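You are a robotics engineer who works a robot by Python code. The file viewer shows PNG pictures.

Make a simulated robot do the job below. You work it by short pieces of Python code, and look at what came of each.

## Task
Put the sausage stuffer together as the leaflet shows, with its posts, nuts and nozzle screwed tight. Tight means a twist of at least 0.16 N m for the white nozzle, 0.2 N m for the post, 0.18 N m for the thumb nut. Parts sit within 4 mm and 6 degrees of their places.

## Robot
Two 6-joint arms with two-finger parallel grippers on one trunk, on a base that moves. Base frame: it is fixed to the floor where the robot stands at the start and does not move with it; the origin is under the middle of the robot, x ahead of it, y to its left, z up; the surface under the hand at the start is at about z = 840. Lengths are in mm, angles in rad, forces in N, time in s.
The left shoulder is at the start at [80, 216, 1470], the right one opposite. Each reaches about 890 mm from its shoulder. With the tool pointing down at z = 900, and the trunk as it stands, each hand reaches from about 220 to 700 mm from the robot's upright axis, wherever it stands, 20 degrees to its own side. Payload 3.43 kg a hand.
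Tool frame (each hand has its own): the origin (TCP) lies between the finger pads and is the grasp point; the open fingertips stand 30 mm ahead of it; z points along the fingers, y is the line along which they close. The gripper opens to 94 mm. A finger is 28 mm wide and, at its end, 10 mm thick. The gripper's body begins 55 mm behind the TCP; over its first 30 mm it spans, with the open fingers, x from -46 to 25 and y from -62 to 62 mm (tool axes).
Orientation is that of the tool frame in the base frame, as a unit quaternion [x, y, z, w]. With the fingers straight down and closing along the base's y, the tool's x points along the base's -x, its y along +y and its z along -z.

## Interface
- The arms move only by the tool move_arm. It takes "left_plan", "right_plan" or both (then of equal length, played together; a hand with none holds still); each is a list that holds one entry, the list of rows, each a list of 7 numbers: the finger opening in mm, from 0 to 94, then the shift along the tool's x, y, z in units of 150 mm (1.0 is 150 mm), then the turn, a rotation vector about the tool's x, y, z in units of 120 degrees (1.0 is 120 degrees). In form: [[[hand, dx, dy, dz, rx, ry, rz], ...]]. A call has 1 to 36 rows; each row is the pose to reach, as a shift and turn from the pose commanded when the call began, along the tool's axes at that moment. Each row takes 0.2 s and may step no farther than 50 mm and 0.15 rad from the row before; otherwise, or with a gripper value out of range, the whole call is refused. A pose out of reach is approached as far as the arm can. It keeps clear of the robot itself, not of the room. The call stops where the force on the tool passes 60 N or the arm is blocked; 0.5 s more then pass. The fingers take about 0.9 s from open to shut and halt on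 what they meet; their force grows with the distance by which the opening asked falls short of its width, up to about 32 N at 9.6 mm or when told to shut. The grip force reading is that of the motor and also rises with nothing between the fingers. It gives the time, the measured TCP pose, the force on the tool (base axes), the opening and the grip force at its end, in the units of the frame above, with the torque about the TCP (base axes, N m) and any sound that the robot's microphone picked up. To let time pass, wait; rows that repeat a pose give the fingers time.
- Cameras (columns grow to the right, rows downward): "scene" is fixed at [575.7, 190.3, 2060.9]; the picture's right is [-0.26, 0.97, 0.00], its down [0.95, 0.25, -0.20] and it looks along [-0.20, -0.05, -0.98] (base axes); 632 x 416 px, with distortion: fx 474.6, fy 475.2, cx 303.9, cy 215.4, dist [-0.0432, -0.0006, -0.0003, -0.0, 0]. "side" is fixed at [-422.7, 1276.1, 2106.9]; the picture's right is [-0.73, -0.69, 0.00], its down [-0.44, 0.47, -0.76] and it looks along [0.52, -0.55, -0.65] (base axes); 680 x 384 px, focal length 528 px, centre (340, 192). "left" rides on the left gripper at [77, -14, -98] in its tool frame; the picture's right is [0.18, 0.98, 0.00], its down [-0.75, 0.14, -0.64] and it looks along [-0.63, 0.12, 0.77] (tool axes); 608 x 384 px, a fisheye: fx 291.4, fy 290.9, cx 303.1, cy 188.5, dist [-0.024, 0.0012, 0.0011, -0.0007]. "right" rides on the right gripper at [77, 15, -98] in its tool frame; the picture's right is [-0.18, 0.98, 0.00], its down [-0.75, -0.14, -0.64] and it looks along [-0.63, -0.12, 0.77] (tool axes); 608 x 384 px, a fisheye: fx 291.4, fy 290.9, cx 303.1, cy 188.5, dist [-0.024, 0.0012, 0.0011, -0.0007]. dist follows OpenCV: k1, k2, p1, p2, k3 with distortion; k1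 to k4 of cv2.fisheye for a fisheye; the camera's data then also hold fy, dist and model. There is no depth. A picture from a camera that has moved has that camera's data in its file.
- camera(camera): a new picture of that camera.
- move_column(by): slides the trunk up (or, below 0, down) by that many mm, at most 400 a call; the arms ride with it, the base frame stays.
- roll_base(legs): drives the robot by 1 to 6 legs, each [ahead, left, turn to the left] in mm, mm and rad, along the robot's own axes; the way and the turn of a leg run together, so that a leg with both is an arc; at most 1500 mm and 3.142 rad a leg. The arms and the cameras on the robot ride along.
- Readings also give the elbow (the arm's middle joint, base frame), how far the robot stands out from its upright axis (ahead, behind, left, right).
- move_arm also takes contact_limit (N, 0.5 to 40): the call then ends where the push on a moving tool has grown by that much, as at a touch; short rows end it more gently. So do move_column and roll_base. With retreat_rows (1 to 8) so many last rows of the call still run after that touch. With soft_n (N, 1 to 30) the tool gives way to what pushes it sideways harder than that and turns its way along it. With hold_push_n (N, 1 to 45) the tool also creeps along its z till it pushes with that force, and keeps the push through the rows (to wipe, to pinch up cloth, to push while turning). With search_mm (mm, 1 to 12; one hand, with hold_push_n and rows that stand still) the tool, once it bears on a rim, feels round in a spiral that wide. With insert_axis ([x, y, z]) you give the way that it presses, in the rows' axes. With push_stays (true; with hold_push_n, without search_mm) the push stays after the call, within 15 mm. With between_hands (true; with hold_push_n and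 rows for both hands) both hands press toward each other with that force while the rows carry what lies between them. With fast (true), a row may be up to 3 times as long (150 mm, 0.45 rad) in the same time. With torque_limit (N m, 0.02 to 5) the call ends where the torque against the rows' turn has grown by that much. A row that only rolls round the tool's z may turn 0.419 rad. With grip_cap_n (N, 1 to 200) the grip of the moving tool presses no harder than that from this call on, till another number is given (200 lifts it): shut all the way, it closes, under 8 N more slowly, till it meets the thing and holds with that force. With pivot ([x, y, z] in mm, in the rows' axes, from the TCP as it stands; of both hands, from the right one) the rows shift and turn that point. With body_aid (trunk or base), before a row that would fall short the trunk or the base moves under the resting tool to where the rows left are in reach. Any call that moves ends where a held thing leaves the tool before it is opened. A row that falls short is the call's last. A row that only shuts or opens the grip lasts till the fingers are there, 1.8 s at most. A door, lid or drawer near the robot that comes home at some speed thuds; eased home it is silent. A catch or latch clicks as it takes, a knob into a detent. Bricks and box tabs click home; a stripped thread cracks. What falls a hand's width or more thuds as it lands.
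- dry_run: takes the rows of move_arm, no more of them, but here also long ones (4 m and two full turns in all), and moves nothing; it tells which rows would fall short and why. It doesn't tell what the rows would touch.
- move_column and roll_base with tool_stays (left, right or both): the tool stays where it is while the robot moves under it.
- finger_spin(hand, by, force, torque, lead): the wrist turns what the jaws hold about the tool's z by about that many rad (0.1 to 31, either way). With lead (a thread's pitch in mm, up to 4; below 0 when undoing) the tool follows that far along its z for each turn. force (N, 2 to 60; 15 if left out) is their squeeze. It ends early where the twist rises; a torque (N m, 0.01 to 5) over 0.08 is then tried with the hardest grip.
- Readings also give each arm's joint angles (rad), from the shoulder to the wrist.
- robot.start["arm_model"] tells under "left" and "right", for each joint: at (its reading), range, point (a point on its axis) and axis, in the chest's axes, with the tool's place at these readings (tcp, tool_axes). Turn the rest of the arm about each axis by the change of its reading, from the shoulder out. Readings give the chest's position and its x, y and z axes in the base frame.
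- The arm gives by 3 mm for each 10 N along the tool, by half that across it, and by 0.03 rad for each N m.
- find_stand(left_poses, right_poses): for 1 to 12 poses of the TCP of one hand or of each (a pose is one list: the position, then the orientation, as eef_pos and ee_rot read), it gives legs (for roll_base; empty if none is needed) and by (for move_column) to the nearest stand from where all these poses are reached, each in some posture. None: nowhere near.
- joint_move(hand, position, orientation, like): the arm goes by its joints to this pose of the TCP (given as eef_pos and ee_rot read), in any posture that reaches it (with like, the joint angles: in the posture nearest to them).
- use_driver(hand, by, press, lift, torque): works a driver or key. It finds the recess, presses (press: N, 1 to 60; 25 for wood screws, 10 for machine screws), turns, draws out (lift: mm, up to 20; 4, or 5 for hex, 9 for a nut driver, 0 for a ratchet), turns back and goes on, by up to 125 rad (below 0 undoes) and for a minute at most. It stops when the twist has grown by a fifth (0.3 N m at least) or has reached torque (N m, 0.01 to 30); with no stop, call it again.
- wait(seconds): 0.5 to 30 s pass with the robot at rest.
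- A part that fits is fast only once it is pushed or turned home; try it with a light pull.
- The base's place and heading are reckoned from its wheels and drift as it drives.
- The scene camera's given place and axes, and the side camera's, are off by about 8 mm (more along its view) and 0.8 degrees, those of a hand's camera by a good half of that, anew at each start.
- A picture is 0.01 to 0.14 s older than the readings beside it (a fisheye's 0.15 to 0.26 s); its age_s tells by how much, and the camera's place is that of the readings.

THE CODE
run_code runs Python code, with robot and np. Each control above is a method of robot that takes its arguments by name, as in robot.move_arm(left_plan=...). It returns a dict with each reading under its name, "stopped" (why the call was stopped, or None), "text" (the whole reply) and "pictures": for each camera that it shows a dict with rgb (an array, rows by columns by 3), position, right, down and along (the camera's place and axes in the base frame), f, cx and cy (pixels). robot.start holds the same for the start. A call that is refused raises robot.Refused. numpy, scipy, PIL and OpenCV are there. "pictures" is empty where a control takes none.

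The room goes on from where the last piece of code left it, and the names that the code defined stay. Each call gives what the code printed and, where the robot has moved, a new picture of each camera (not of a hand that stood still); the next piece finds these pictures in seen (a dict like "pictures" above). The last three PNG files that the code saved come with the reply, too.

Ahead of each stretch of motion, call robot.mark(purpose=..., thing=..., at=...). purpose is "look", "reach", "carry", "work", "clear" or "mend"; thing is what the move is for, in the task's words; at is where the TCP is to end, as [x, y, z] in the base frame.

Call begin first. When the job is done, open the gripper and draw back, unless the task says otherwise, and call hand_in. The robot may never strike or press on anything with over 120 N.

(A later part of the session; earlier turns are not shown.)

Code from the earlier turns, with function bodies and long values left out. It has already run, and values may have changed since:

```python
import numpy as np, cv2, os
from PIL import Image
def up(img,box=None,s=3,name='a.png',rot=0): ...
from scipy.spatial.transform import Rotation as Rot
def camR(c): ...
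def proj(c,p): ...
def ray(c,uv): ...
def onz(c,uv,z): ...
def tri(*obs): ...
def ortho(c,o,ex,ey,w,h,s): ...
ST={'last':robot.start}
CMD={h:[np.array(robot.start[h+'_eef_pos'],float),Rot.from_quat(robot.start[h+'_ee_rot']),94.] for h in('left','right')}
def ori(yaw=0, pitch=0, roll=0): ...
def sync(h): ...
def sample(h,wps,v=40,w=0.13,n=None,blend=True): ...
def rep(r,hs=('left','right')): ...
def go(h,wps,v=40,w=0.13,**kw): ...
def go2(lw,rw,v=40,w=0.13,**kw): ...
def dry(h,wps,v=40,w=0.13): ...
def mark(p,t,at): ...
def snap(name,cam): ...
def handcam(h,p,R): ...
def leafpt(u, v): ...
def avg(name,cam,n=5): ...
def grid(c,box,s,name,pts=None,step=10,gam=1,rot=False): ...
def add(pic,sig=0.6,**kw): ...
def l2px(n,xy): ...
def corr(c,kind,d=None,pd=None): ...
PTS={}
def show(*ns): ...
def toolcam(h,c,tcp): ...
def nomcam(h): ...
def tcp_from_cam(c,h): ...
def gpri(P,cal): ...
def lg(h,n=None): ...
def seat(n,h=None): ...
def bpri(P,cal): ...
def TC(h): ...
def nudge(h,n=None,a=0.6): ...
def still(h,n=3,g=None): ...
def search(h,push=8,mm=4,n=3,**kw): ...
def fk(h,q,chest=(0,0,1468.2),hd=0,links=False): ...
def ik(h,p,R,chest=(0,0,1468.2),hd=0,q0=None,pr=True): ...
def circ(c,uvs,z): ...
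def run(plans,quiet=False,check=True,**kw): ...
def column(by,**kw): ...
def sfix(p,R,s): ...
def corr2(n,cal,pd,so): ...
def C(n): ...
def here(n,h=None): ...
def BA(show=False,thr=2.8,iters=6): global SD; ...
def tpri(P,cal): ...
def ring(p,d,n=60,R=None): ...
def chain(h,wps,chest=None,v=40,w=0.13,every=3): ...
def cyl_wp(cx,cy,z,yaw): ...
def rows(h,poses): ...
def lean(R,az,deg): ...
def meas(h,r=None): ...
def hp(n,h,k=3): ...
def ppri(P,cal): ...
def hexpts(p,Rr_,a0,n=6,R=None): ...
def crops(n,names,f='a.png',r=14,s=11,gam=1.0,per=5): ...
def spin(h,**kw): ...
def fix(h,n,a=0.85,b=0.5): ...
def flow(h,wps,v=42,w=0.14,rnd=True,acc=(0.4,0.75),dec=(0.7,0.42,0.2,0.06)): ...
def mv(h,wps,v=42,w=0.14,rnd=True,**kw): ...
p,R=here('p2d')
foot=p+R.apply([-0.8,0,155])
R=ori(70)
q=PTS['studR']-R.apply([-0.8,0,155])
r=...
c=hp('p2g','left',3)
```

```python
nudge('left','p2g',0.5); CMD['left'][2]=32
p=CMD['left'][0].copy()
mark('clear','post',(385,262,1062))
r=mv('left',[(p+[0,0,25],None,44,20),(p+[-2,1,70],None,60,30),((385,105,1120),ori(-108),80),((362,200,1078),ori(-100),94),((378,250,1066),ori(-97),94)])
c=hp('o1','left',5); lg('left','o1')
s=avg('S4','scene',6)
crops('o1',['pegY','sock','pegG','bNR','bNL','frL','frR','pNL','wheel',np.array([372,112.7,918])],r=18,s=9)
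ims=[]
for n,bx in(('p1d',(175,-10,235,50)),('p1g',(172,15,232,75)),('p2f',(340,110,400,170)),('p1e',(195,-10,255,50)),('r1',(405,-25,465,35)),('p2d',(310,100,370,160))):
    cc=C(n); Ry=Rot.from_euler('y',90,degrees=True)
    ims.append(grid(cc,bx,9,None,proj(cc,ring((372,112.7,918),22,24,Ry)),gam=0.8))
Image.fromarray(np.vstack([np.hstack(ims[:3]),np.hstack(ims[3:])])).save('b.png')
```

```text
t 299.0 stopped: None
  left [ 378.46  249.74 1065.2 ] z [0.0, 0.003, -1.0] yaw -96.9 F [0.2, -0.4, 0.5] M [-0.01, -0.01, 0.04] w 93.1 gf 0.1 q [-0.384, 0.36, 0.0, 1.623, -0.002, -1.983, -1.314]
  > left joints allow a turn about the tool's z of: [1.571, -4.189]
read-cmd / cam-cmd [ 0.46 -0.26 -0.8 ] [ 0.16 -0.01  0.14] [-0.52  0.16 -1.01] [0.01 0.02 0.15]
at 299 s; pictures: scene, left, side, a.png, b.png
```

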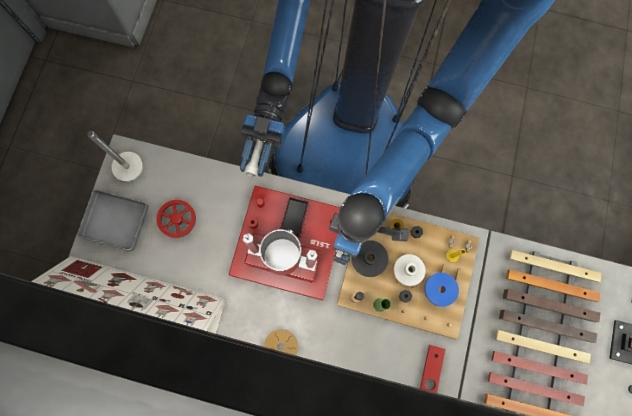

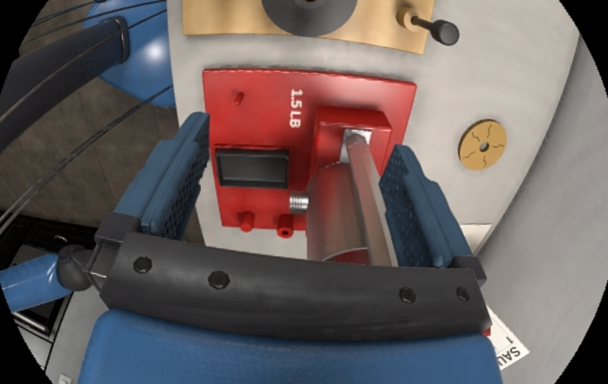

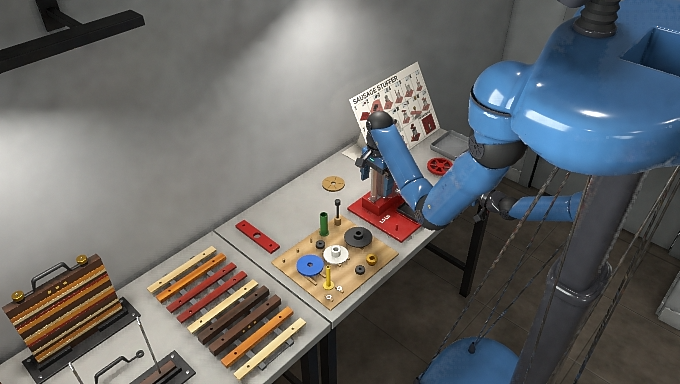

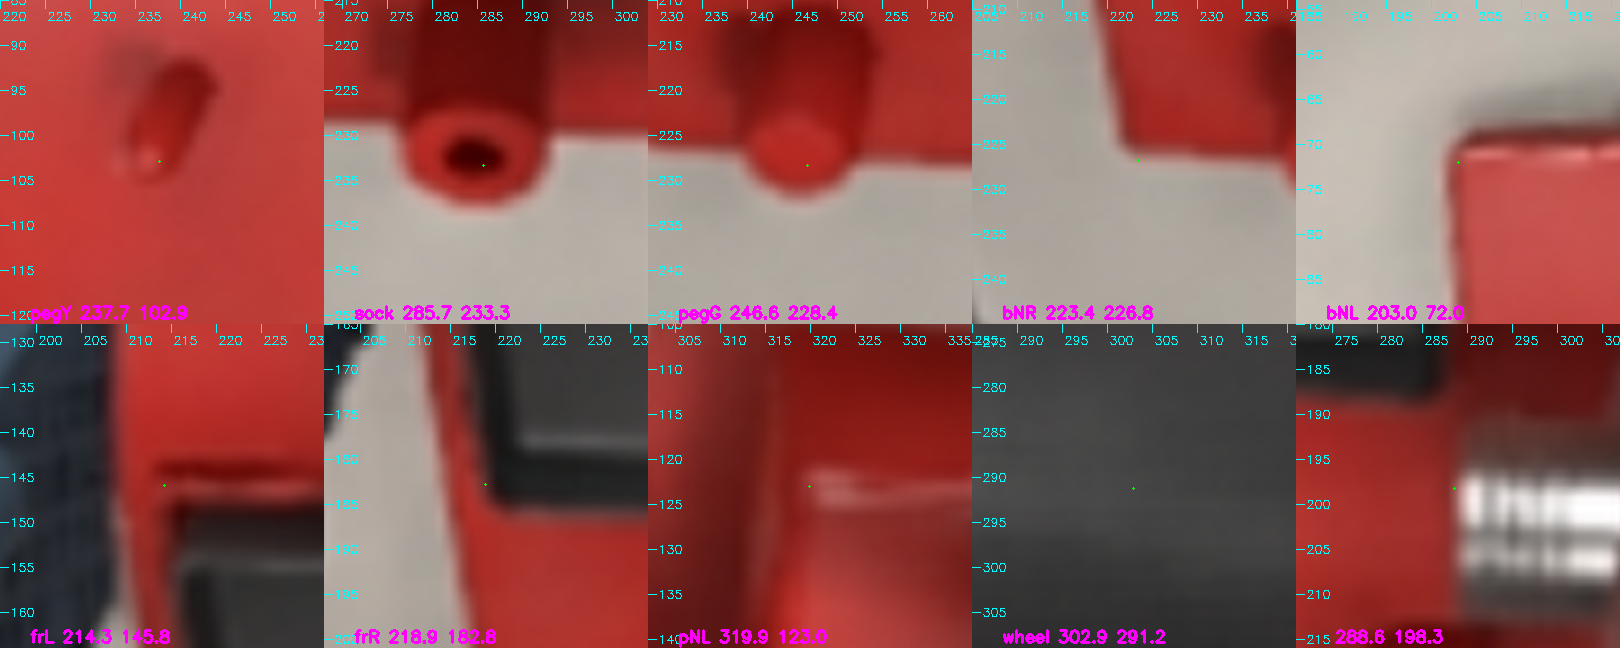

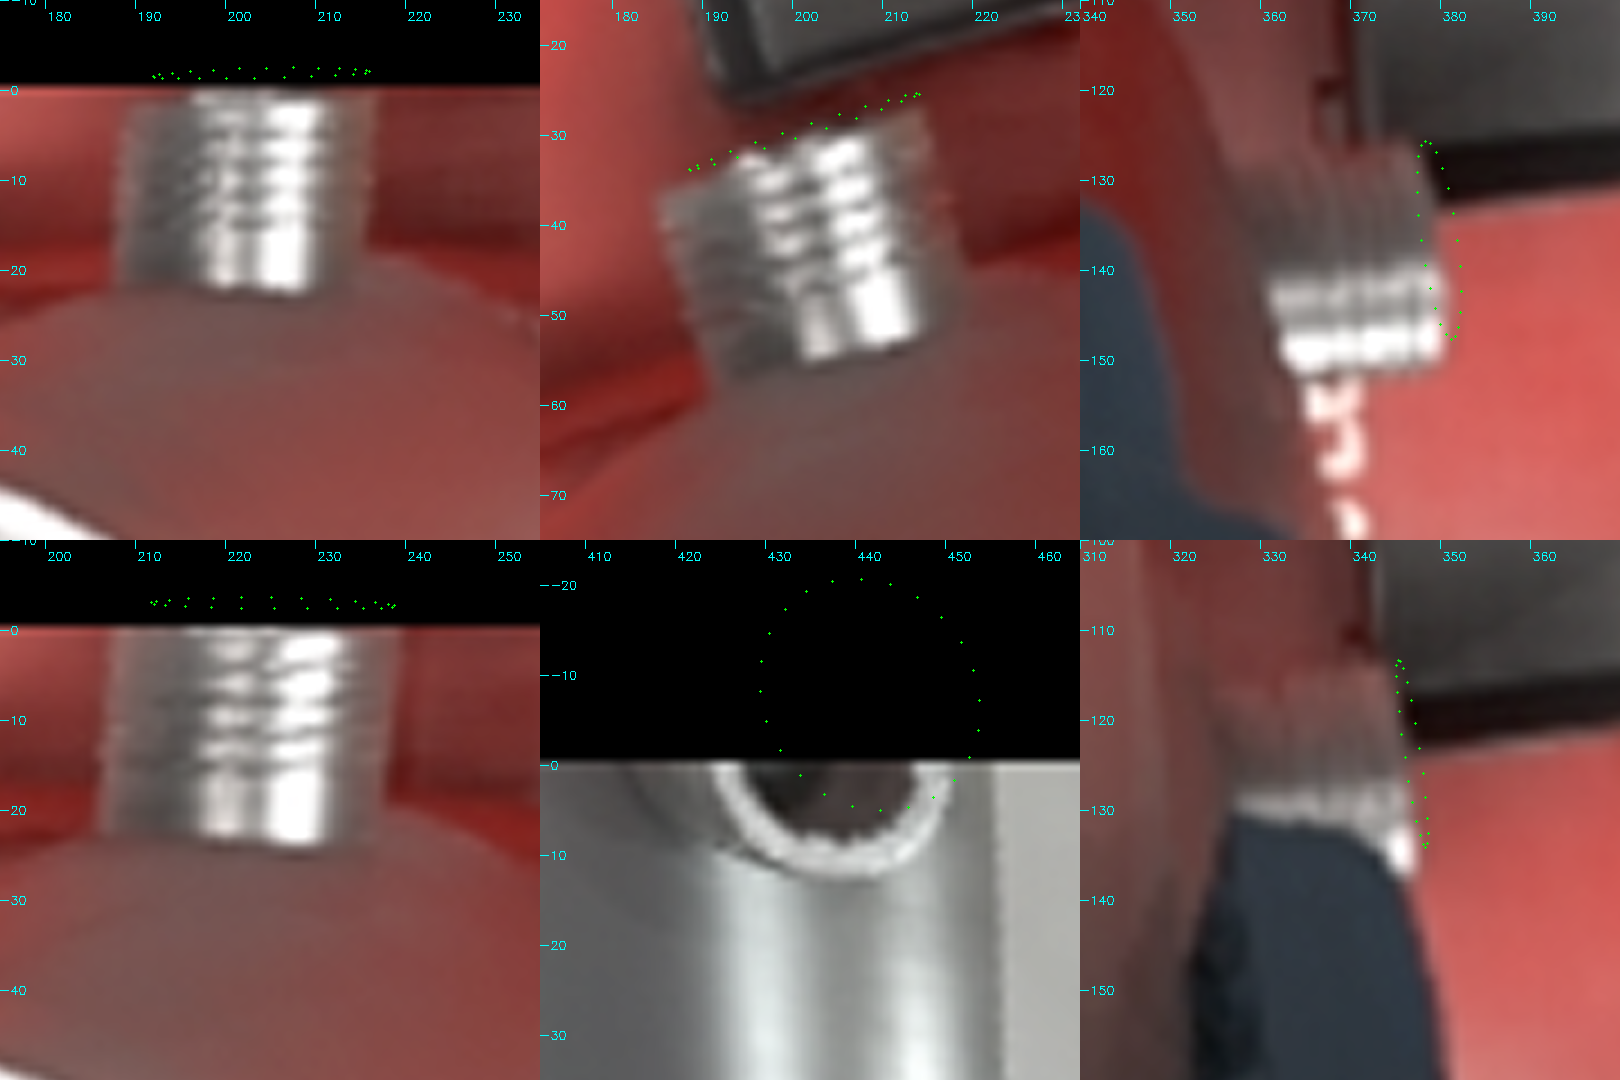

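```python
add('o1',0.6,pegY=(236.2,102.7),sock=(284.7,232.5),pegG=(245.8,227.5),bNR=(222,226),bNL=(202,71),pNL=(319.3,121.7))
BA()
RUP=Rot.from_matrix(np.array([[0,0,1],[0,-1,0],[1,0,0]]).T)
print(RUP.as_matrix())
def roll(rho): return Rot.from_euler('x',rho,degrees=True)*RUP
sync('right'); print(CMD['right'][0],(CMD['right'][1]*roll(-180).inv()).as_rotvec())
wp=[((252,35,965),roll(-125)),((262,80,945),roll(-70)),((275,112.7,923),roll(-15))]
chain('right',wp)
for x in(345,360):
    for rho in(-120,0,22): ik('right',np.array([x,112.7,923.]),roll(rho),np.array(ST['last']['chest position'])+[4,-1,0],0.008,q0=[-.5,-.3,0,1.2,.7,.8,2.5+np.radians(rho)])
```

```text
stand 1 [ 4.39 -0.93] 0.14 deg
cost 148 n 834 [('cyl3', 'cork', [-1.9, 1.1])]
[[ 0.  0.  1.]
 [ 0. -1.  0.]
 [ 1.  0.  0.]]
[243.58  -8.3  976.9 ] [0.   0.   0.01]
right [245.  -3. 975.] q [-0.04 -0.53  1.55  0.07  0.55  0.06] err 0.0 elbow [-212.  -15. 1173.]
right [248.  13. 971.] q [-0.2  -0.51  1.53  0.36  0.58  0.18] err 0.0 elbow [-203.  -37. 1170.]
right [251.  30. 966.] q [-0.34 -0.49  1.5   0.59  0.64  0.35] err 0.0 elbow [-189.  -54. 1166.]
right [254.  46. 960.] q [-0.46 -0.45  1.46  0.74  0.71  0.59] err 0.0 elbow [-173.  -64. 1162.]
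right [258.  63. 952.] q [-0.56 -0.41  1.4   0.85  0.78  0.88] err 0.0 elbow [-155.  -68. 1157.]
right [262.  80. 945.] q [-0.64 -0.37  1.35  0.93  0.84  1.19] err 0.0 elbow [-137.  -66. 1153.]
right [267.  92. 937.] q [-0.69 -0.33  1.29  0.96  0.88  1.54] err 0.0 elbow [-123.  -60. 1149.]
right [272. 105. 928.] q [-0.73 -0.28  1.22  0.98  0.92  1.9 ] err 0.0 elbow [-109.  -51. 1146.]
right [275. 113. 923.] q [-0.75 -0.25  1.17  0.99  0.94  2.15] err 0.0 elbow [-100.  -45. 1144.]
right [345. 113. 923.] q [-0.55 -0.12  1.06  0.81  0.81  0.42] err 0.0 elbow [ -59.  -12. 1140.]
right [345. 113. 923.] q [-0.55 -0.12  1.06  0.81  0.81  2.51] err 0.0 elbow [ -59.  -12. 1140.]
right [345. 113. 923.] q [-0.55 -0.12  1.06  0.81  0.81  2.9 ] err 0.0 elbow [ -59.  -12. 1140.]
right [360. 113. 923.] q [-0.52 -0.08  1.02  0.78  0.8   0.44] err 0.0 elbow [ -48.   -5. 1140.]
right [360. 113. 923.] q [-0.52 -0.08  1.02  0.78  0.8   2.54] err 0.0 elbow [ -48.   -5. 1140.]
right [360. 113. 923.] q [-0.52 -0.08  1.02  0.78  0.8   2.92] err 0.0 elbow [ -48.   -5. 1140.]
at 299 s; pictures: none, as the robot has not moved
```

```python
mark('carry','white nozzle',(348,112.7,923))
r=mv('right',wp)
c=hp('n1','right',5); lg('right','n1'); c2=hp('o2','left',4)
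Ry=Rot.from_euler('y',90,degrees=True)
cc=C('n1')
grid(cc,(200,0,400,200),6.5,'a.png',np.r_[proj(cc,np.r_[ring((373.5,112.7,923),24.5,24,Ry),[PTS[n] for n in('pNL','pNR','sock','pegG','pegY')]]),proj(TC('right'),ring((0,0,33.5),34,30))],gam=0.9)
crops('n1',['pNL','pNR','sock','pegG','pegY','bFL','prick','green','lid','lBL'],'b.png',r=16,s=10)
```

```text
t 304.5 stopped: None
  right [275.29 113.67 925.3 ] z [1.0, -0.003, -0.005] yaw 179.9 F [0.0, -0.9, -0.6] M [0.0, -0.02, 0.04] w 31.9 gf 24.9 q [-0.775, -0.264, 0.0, 1.197, 1.033, 0.96, 2.115]
  > right joints allow a turn about the tool's z of: [0.873, -5.061]
read-cmd / cam-cmd [0.29 0.97 2.3 ] [-0.19  0.29 -0.15] [-0.72 -0.86  0.49] [-0.21  0.29  0.01]
at 304 s; pictures: scene, right, side, a.png, b.png
```

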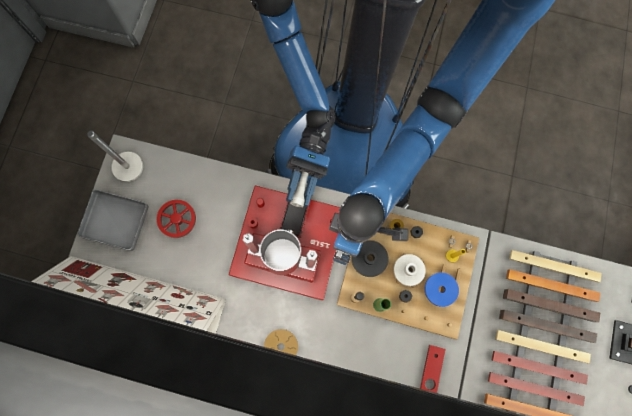

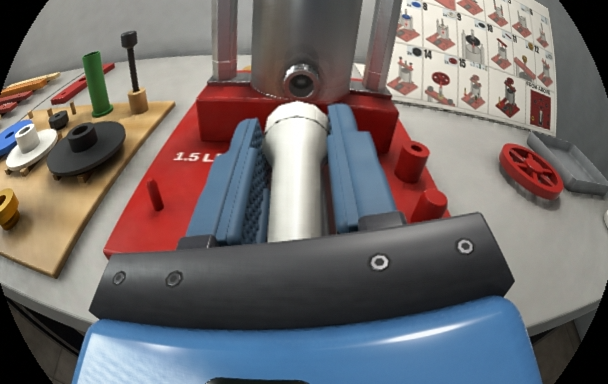

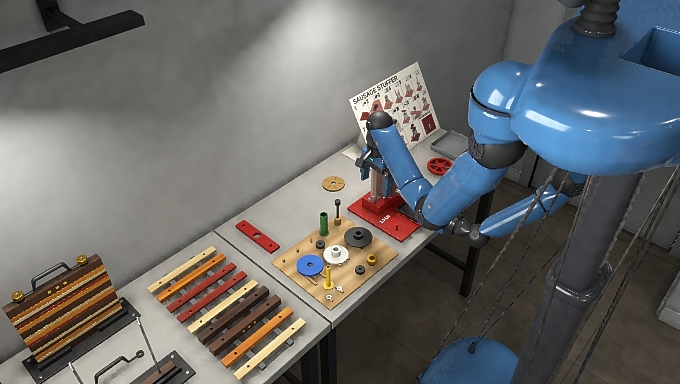

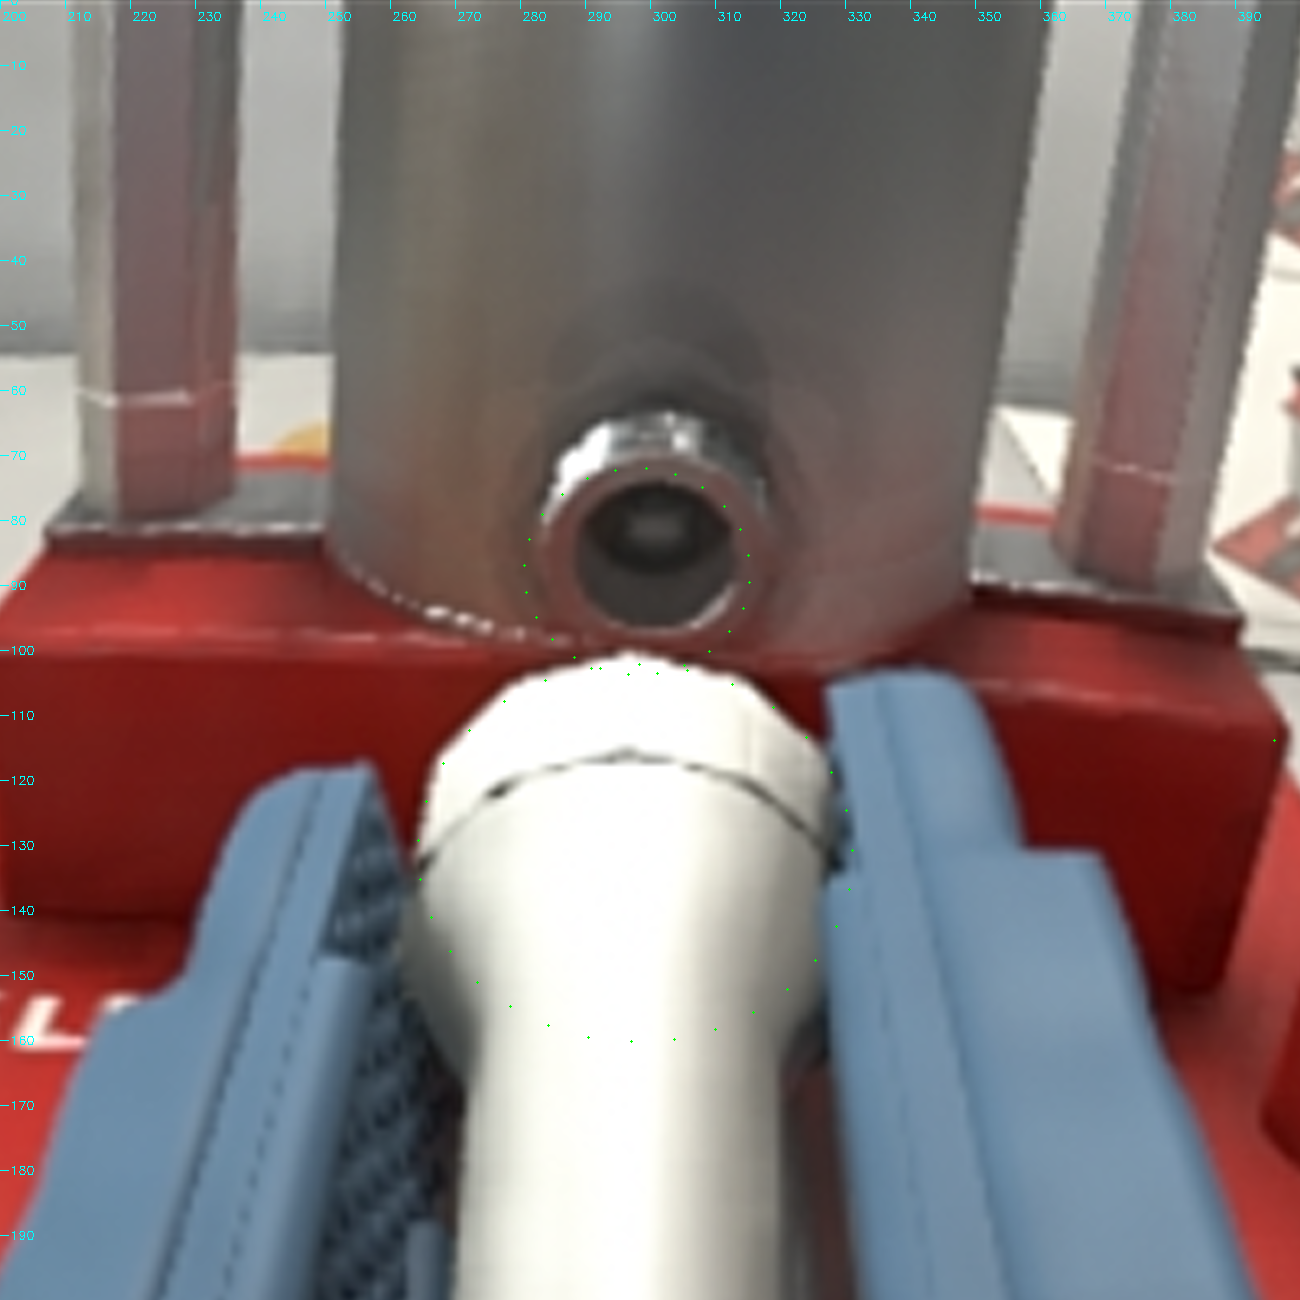

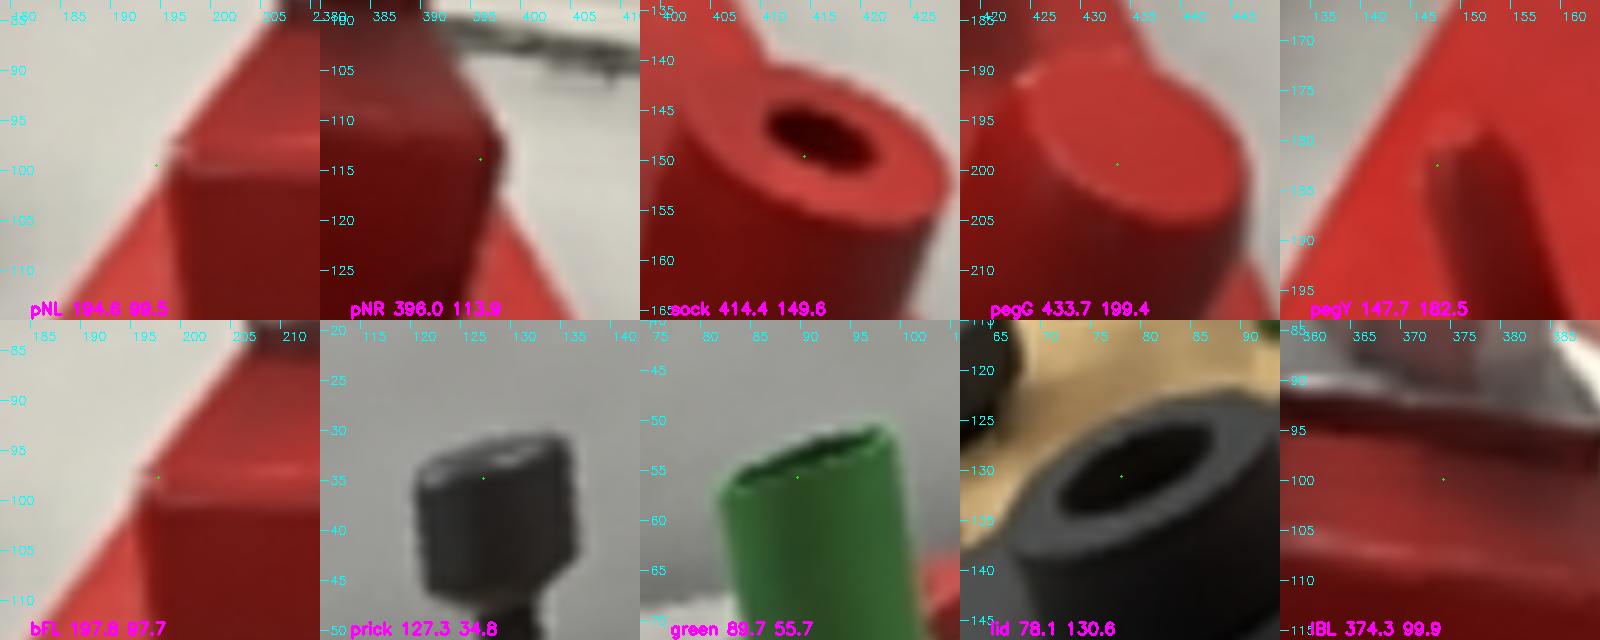

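```python
add('n1',0.6,pNL=(195.8,98.7),pNR=(398,112.5),sock=(416,147.8),pegG=(435.3,197),pegY=(149.5,179.8),prick=(128,32.3),green=(90.5,53.6),lid=(79.5,129.9),stub=(300.7,85.4))
add('p1g',0.9,stub=(199.5,32.3),sock=(131,52.5)); add('p2f',0.9,stub=(378.7,138.7),sock=(366.7,31.5),pFR=(257,63.5),bFR=(224,27.5)); add('o1',0.9,stub=(289.2,202))
BA(); show('stub'); lg('right','n1')
fix('right','n1',0.6,0.5)
sb=PTS['stub']; R=roll(-28); q=sb-R.apply([0.4,0,33.5])
r=mv('right',[(q+[-8,0,0],R,None,20)],quiet=True)
c=hp('n2','right',4); lg('right','n2'); c2=hp('o3','left',4)
cc=C('n2')
grid(cc,(220,40,380,200),7,'a.png',np.r_[proj(cc,ring(sb,24.5,24,Ry)),proj(TC('right'),ring((0,0,41.5),24.5,12))],gam=0.9)
grid(c2,(190,150,330,250),10,'b.png',proj(C('o3'),np.r_[ring(sb,24.5,24,Ry),ring(sb+[-8,0,0],34,24,Ry)]))
```

```text
stand 1 [ 4.08 -0.79] 0.12 deg
cost 159 n 866 [('cyl3', 'cork', [-1.9, 1.1]), ('tray4', 'pegY', [0.5, 2.0])]
stub [373.6 111.9 924.1] [0.8 0.6 0.8]
read-cmd / cam-cmd [-0.03  1.15  2.3 ] [-0.19  0.29 -0.16] [-1.16  0.18 -0.21] [-0.17  0.37  0.04]
read-cmd / cam-cmd [-0.96  0.46 -0.13] [-0.07 -0.14  0.24] [-0.94 -0.52  0.31] [-0.17 -0.04  0.06]
at 306 s; pictures: scene, right, side, a.png, b.png
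```

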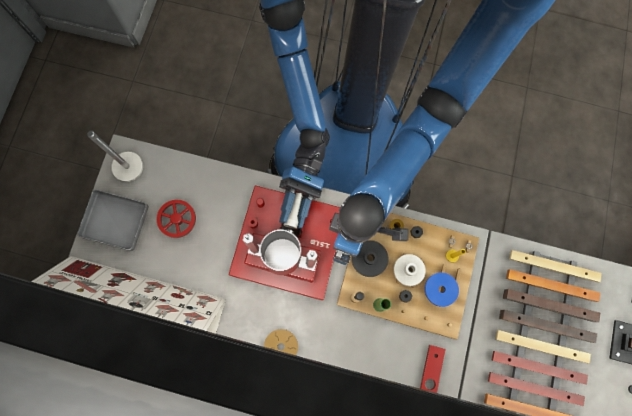

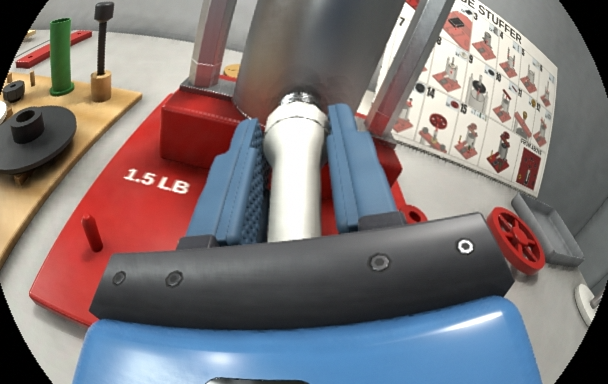

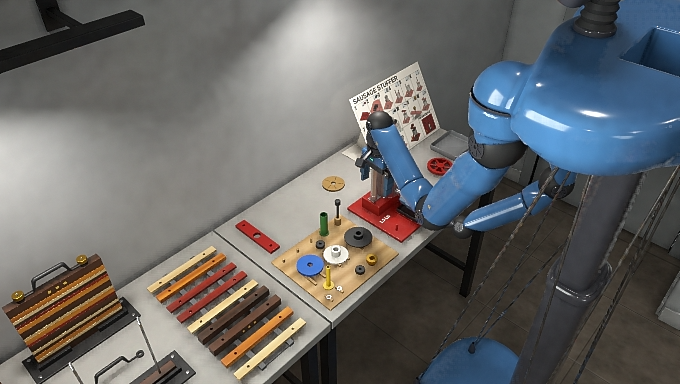

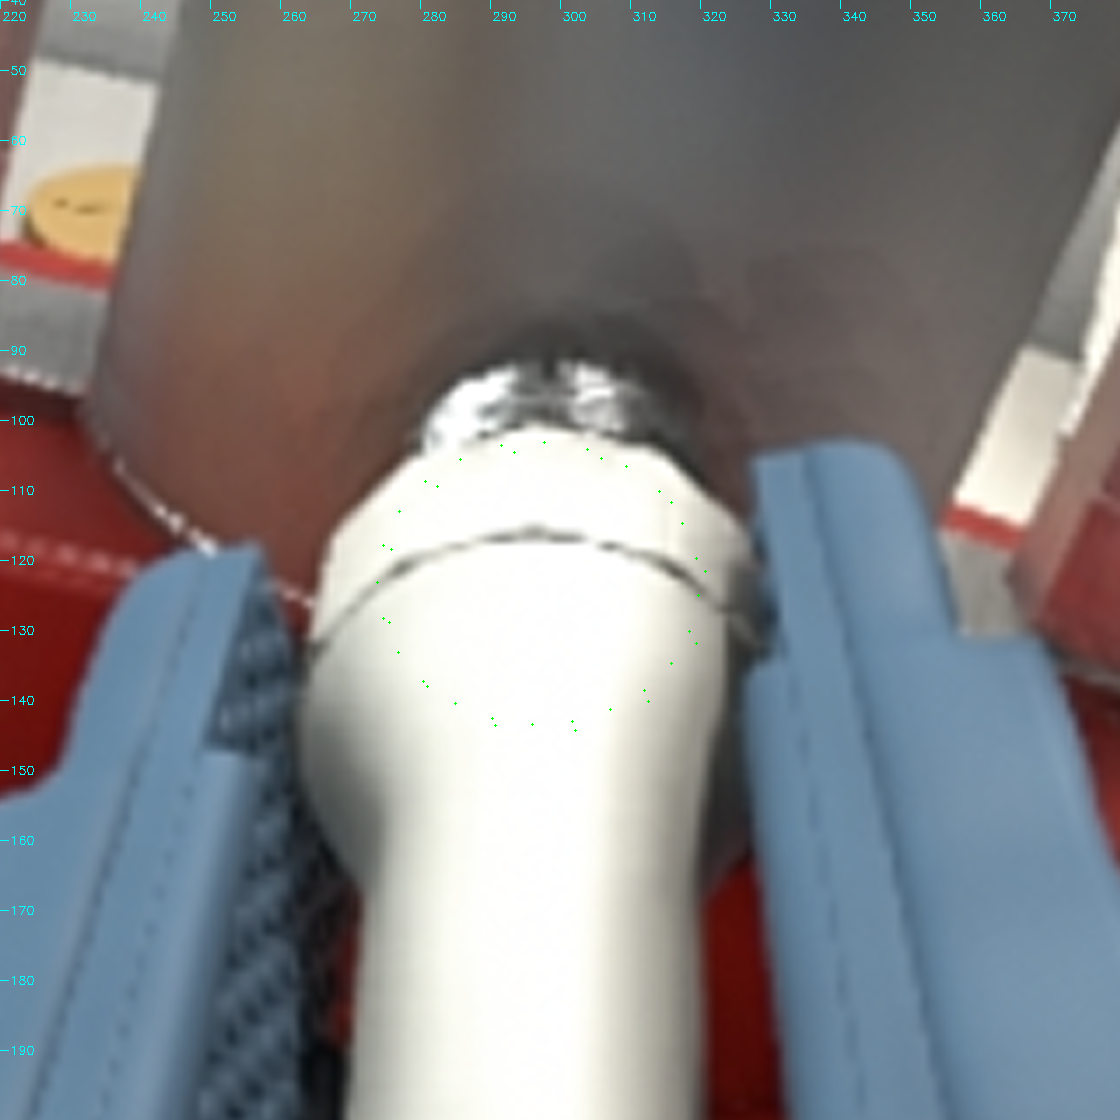

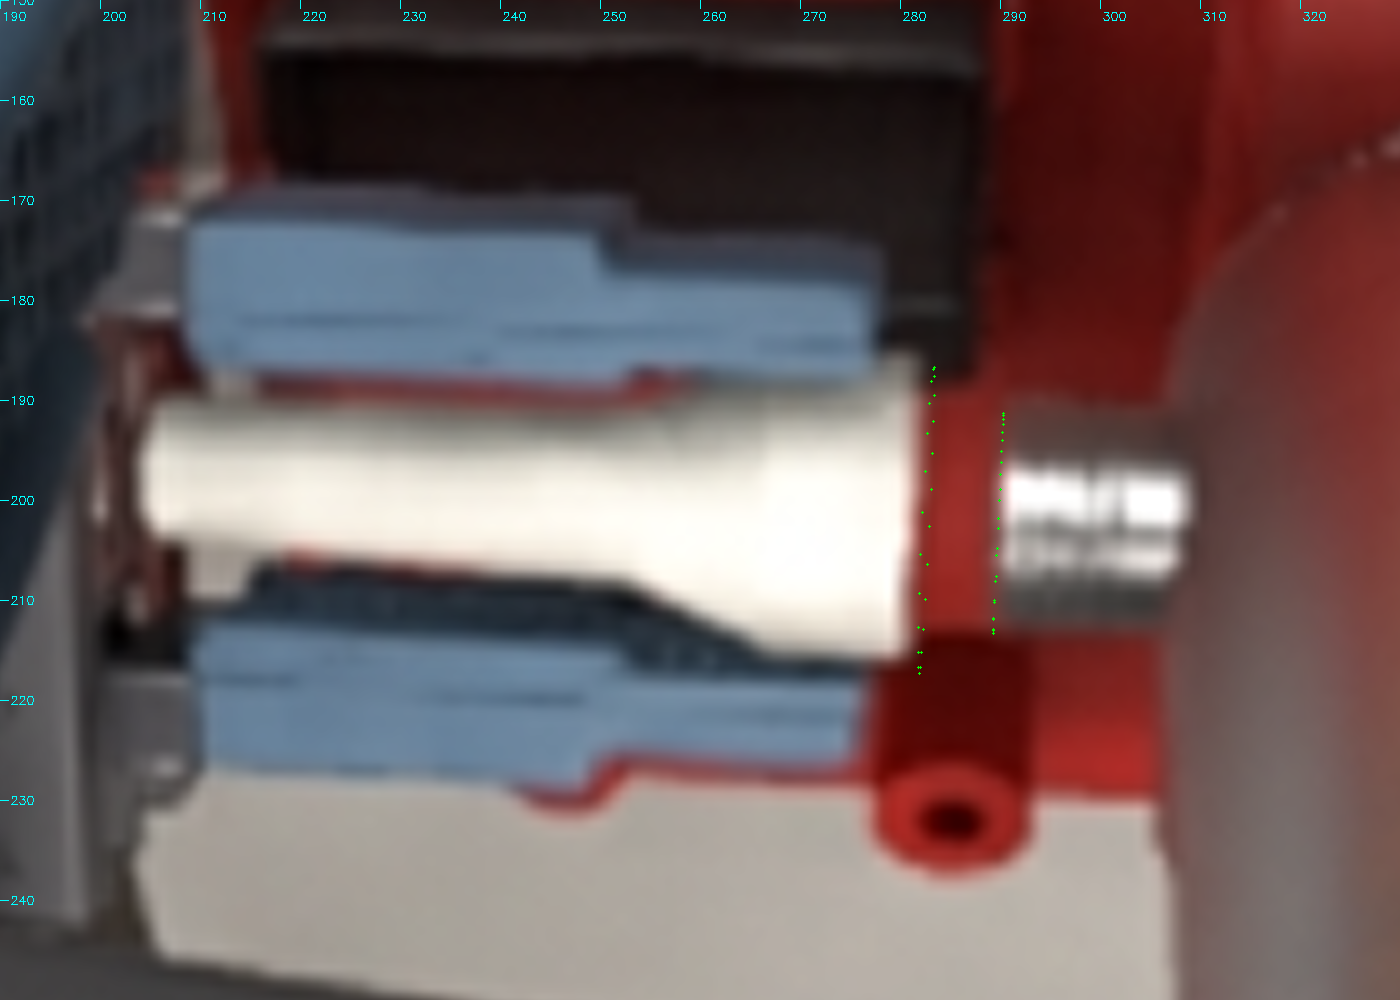

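```python
q=CMD['right'][0].copy()
r=go('right',[(q+[3,-0.4,0.4],None,None,3),(q+[28,-0.4,0.4],None,None,2.5)],contact_limit=5)
c=hp('n3','right',3); c2=hp('o4','left',3); print(here('n3')[0])
grid(c2,(190,150,330,250),10,'b.png',proj(C('o3'),np.r_[ring(sb,24.5,24,Ry)]))
```

```text
t 308.6 stopped: stopped in row 9 (right hand): the force on the tool changed by as much as was asked; the commanded pose now lies on the row's line, as far along as the tool got
  right [346.68 111.51 924.8 ] z [1.0, 0.006, -0.001] yaw -179.6 F [-0.4, 1.5, -2.0] M [-0.03, 0.03, 0.04] w 31.7 gf 24.1 q [-0.548, -0.119, 0.0, 1.068, 0.813, 0.806, 2.019]
  > right joints allow a turn about the tool's z of: [0.873, -4.887]
  > stopped in row 9 (right hand): the force on the tool changed by as much as was asked; the commanded pose now lies on the row's line, as far along as the tool got
[346.24 112.08 923.72]
at 309 s; pictures: scene, right, side, b.png
```

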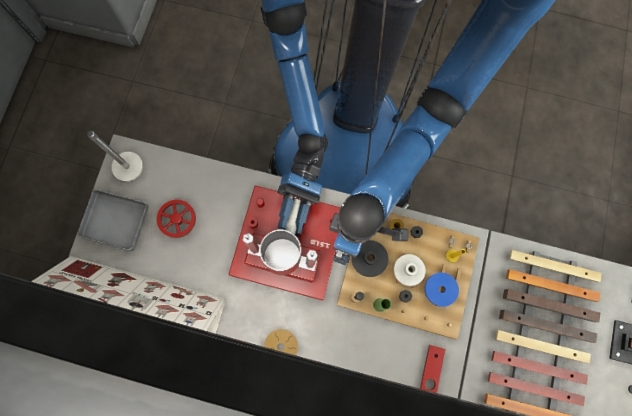

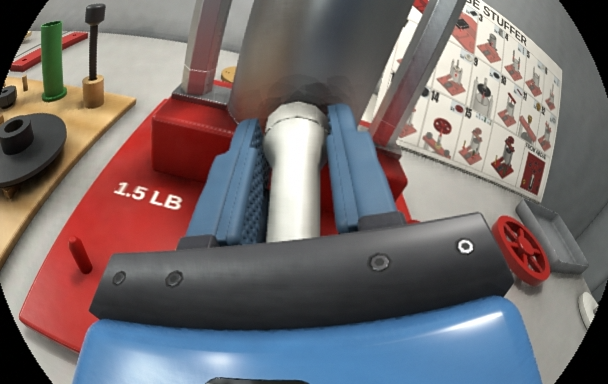

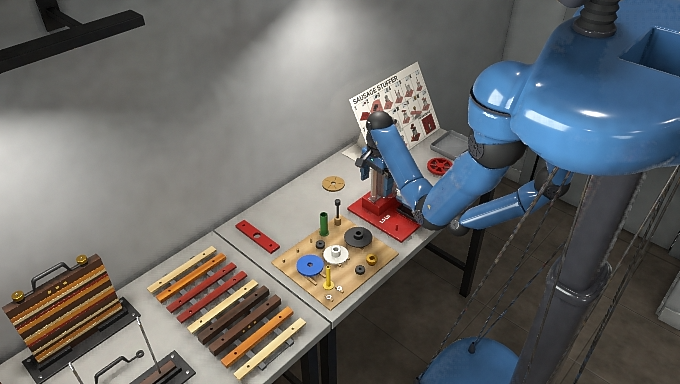

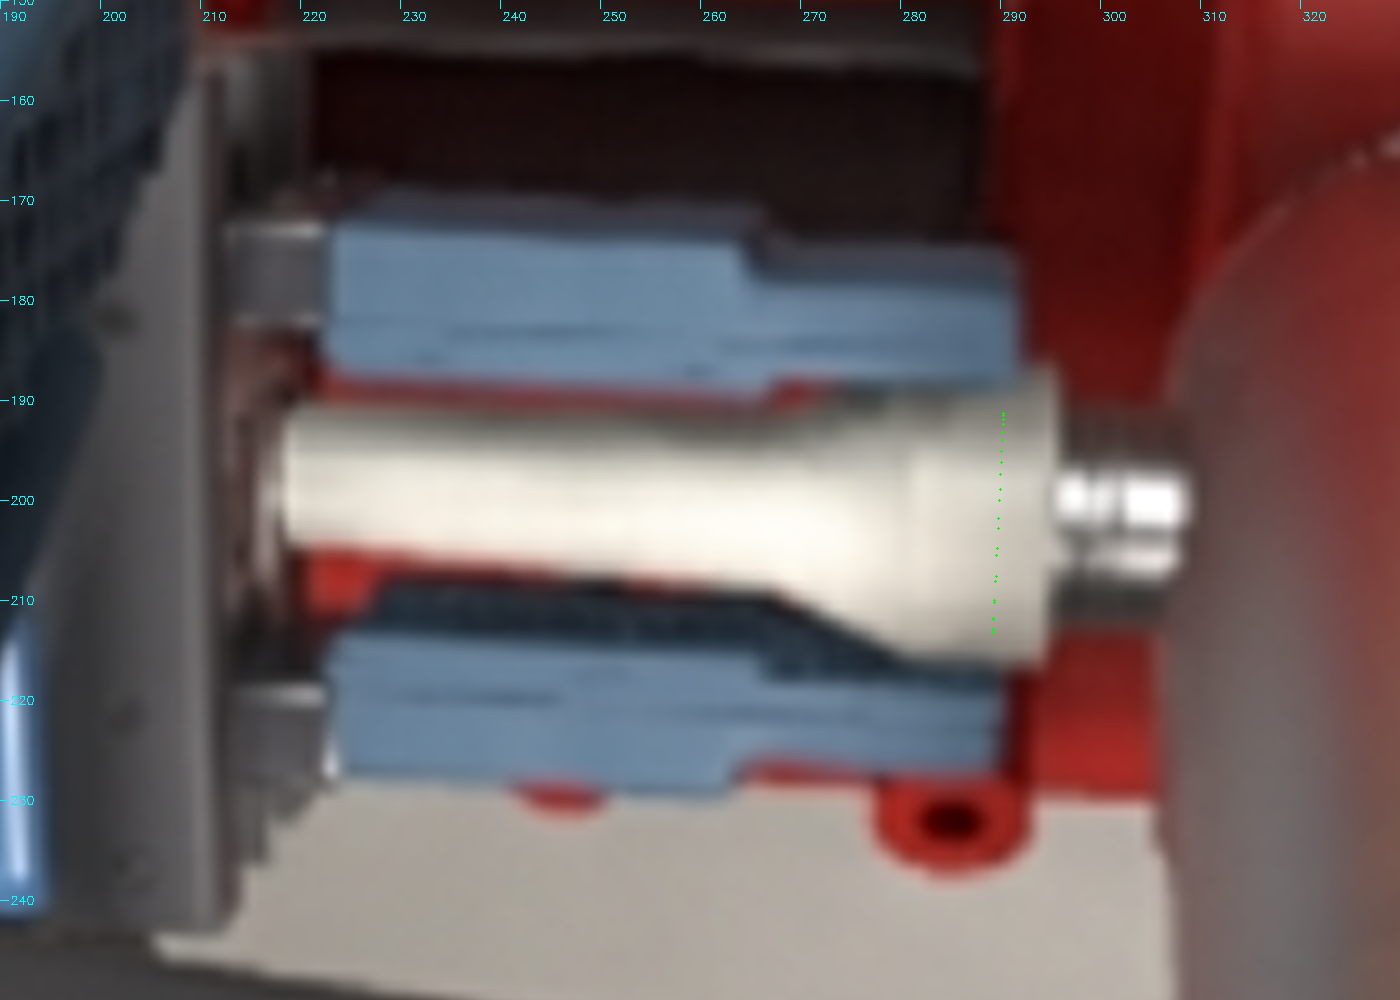

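```python
mark('work','white nozzle',(347,112,924))
p,R,g=CMD['right']
ps=[(p,R,g)]*4+[(p,Rot.from_euler('x',a,degrees=True)*R,g) for a in np.linspace(0,49,8)[1:]]
r=run({'right':ps},hold_push_n=7)
c2=hp('o5','left',3)
p=CMD['right'][0].copy()
r=go('right',[(p+[-3,0,0],None,None,0.75)],contact_limit=4)
c3=hp('o6','left',3)
a=grid(c2,(200,165,320,240),10,None,proj(C('o3'),np.r_[ring(sb,24.5,24,Ry)])); b=grid(c3,(200,165,320,240),10,None,proj(C('o3'),np.r_[ring(sb,24.5,24,Ry)]))
Image.fromarray(np.vstack([a,b])).save('a.png')
```

```text
t 311.3 stopped: None
  right [347.18 111.51 924.7 ] z [1.0, -0.001, 0.007] yaw -179.9 F [-6.0, 4.4, -1.9] M [-0.04, 0.02, 0.15] w 31.7 gf 24.4 q [-0.543, -0.112, 0.0, 1.052, 0.799, 0.812, 2.887]
  > right joints allow a turn about the tool's z of: [0.0, -5.76]
t 312.8 stopped: stopped in row 4 (right hand): the force on the tool changed by as much as was asked; the commanded pose now lies on the row's line, as far along as the tool got
  right [347.18 111.51 924.8 ] z [1.0, 0.001, 0.004] yaw -179.8 F [-1.1, -0.4, -3.4] M [-0.06, 0.01, 0.08] w 31.7 gf 24.2 q [-0.546, -0.115, 0.0, 1.061, 0.806, 0.81, 2.88]
  > right joints allow a turn about the tool's z of: [0.0, -5.76]
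  > stopped in row 4 (right hand): the force on the tool changed by as much as was asked; the commanded pose now lies on the row's line, as far along as the tool got
at 313 s; pictures: scene, right, side, a.png
```

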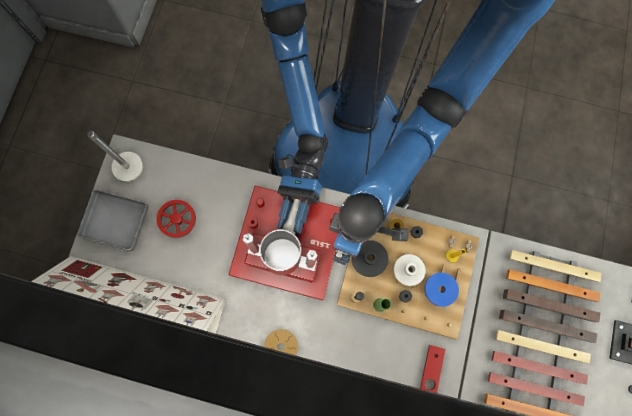

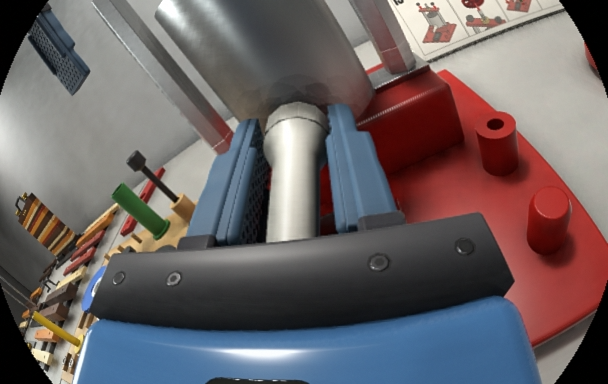

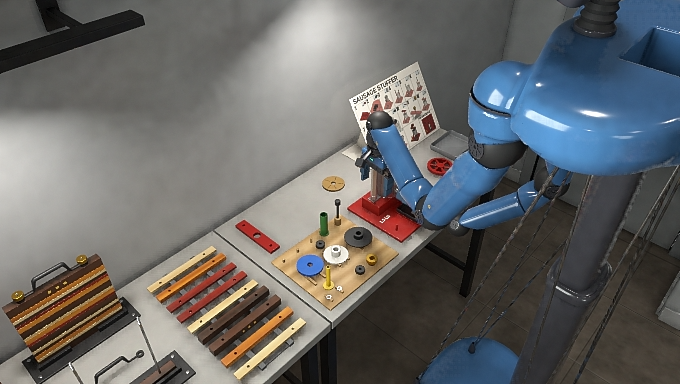

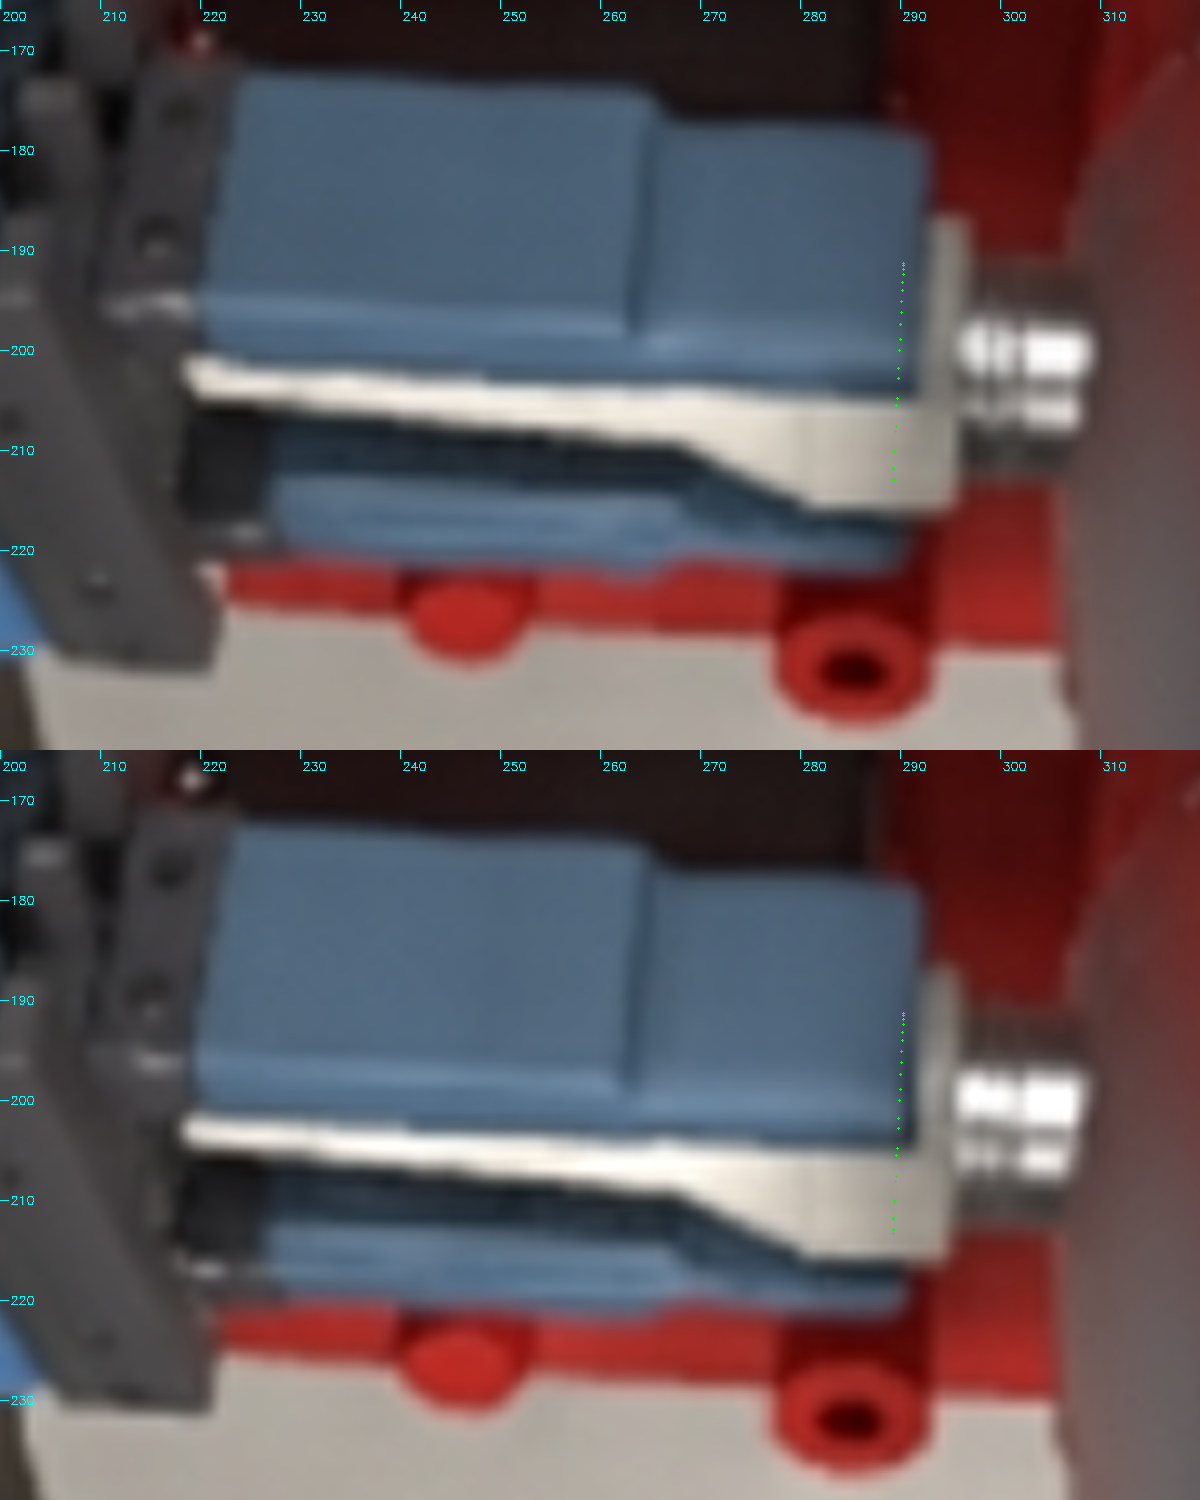

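```python
p=CMD['right'][0].copy()
r=go('right',[(p+[-2.2,0,-0.4],None,None,1.2),(None,),(None,)])
c3=hp('o7','left',3)
grid(c3,(200,165,320,240),10,'a.png',proj(C('o3'),np.r_[ring(sb,24.5,24,Ry)]))
```

```text
t 313.6 stopped: None
  right [347.08 111.51 924.8 ] z [1.0, 0.0, 0.003] yaw -179.9 F [5.0, 1.3, -7.3] M [-0.07, 0.13, 0.13] w 31.6 gf 24.0 q [-0.55, -0.119, 0.0, 1.066, 0.813, 0.812, 2.875]
  > left_mean force: [0.08, -0.54, -0.23]
  > right_mean force: [4.95, 1.37, -7.5]
  > right joints allow a turn about the tool's z of: [0.0, -5.76]
at 314 s; pictures: scene, side, a.png
```

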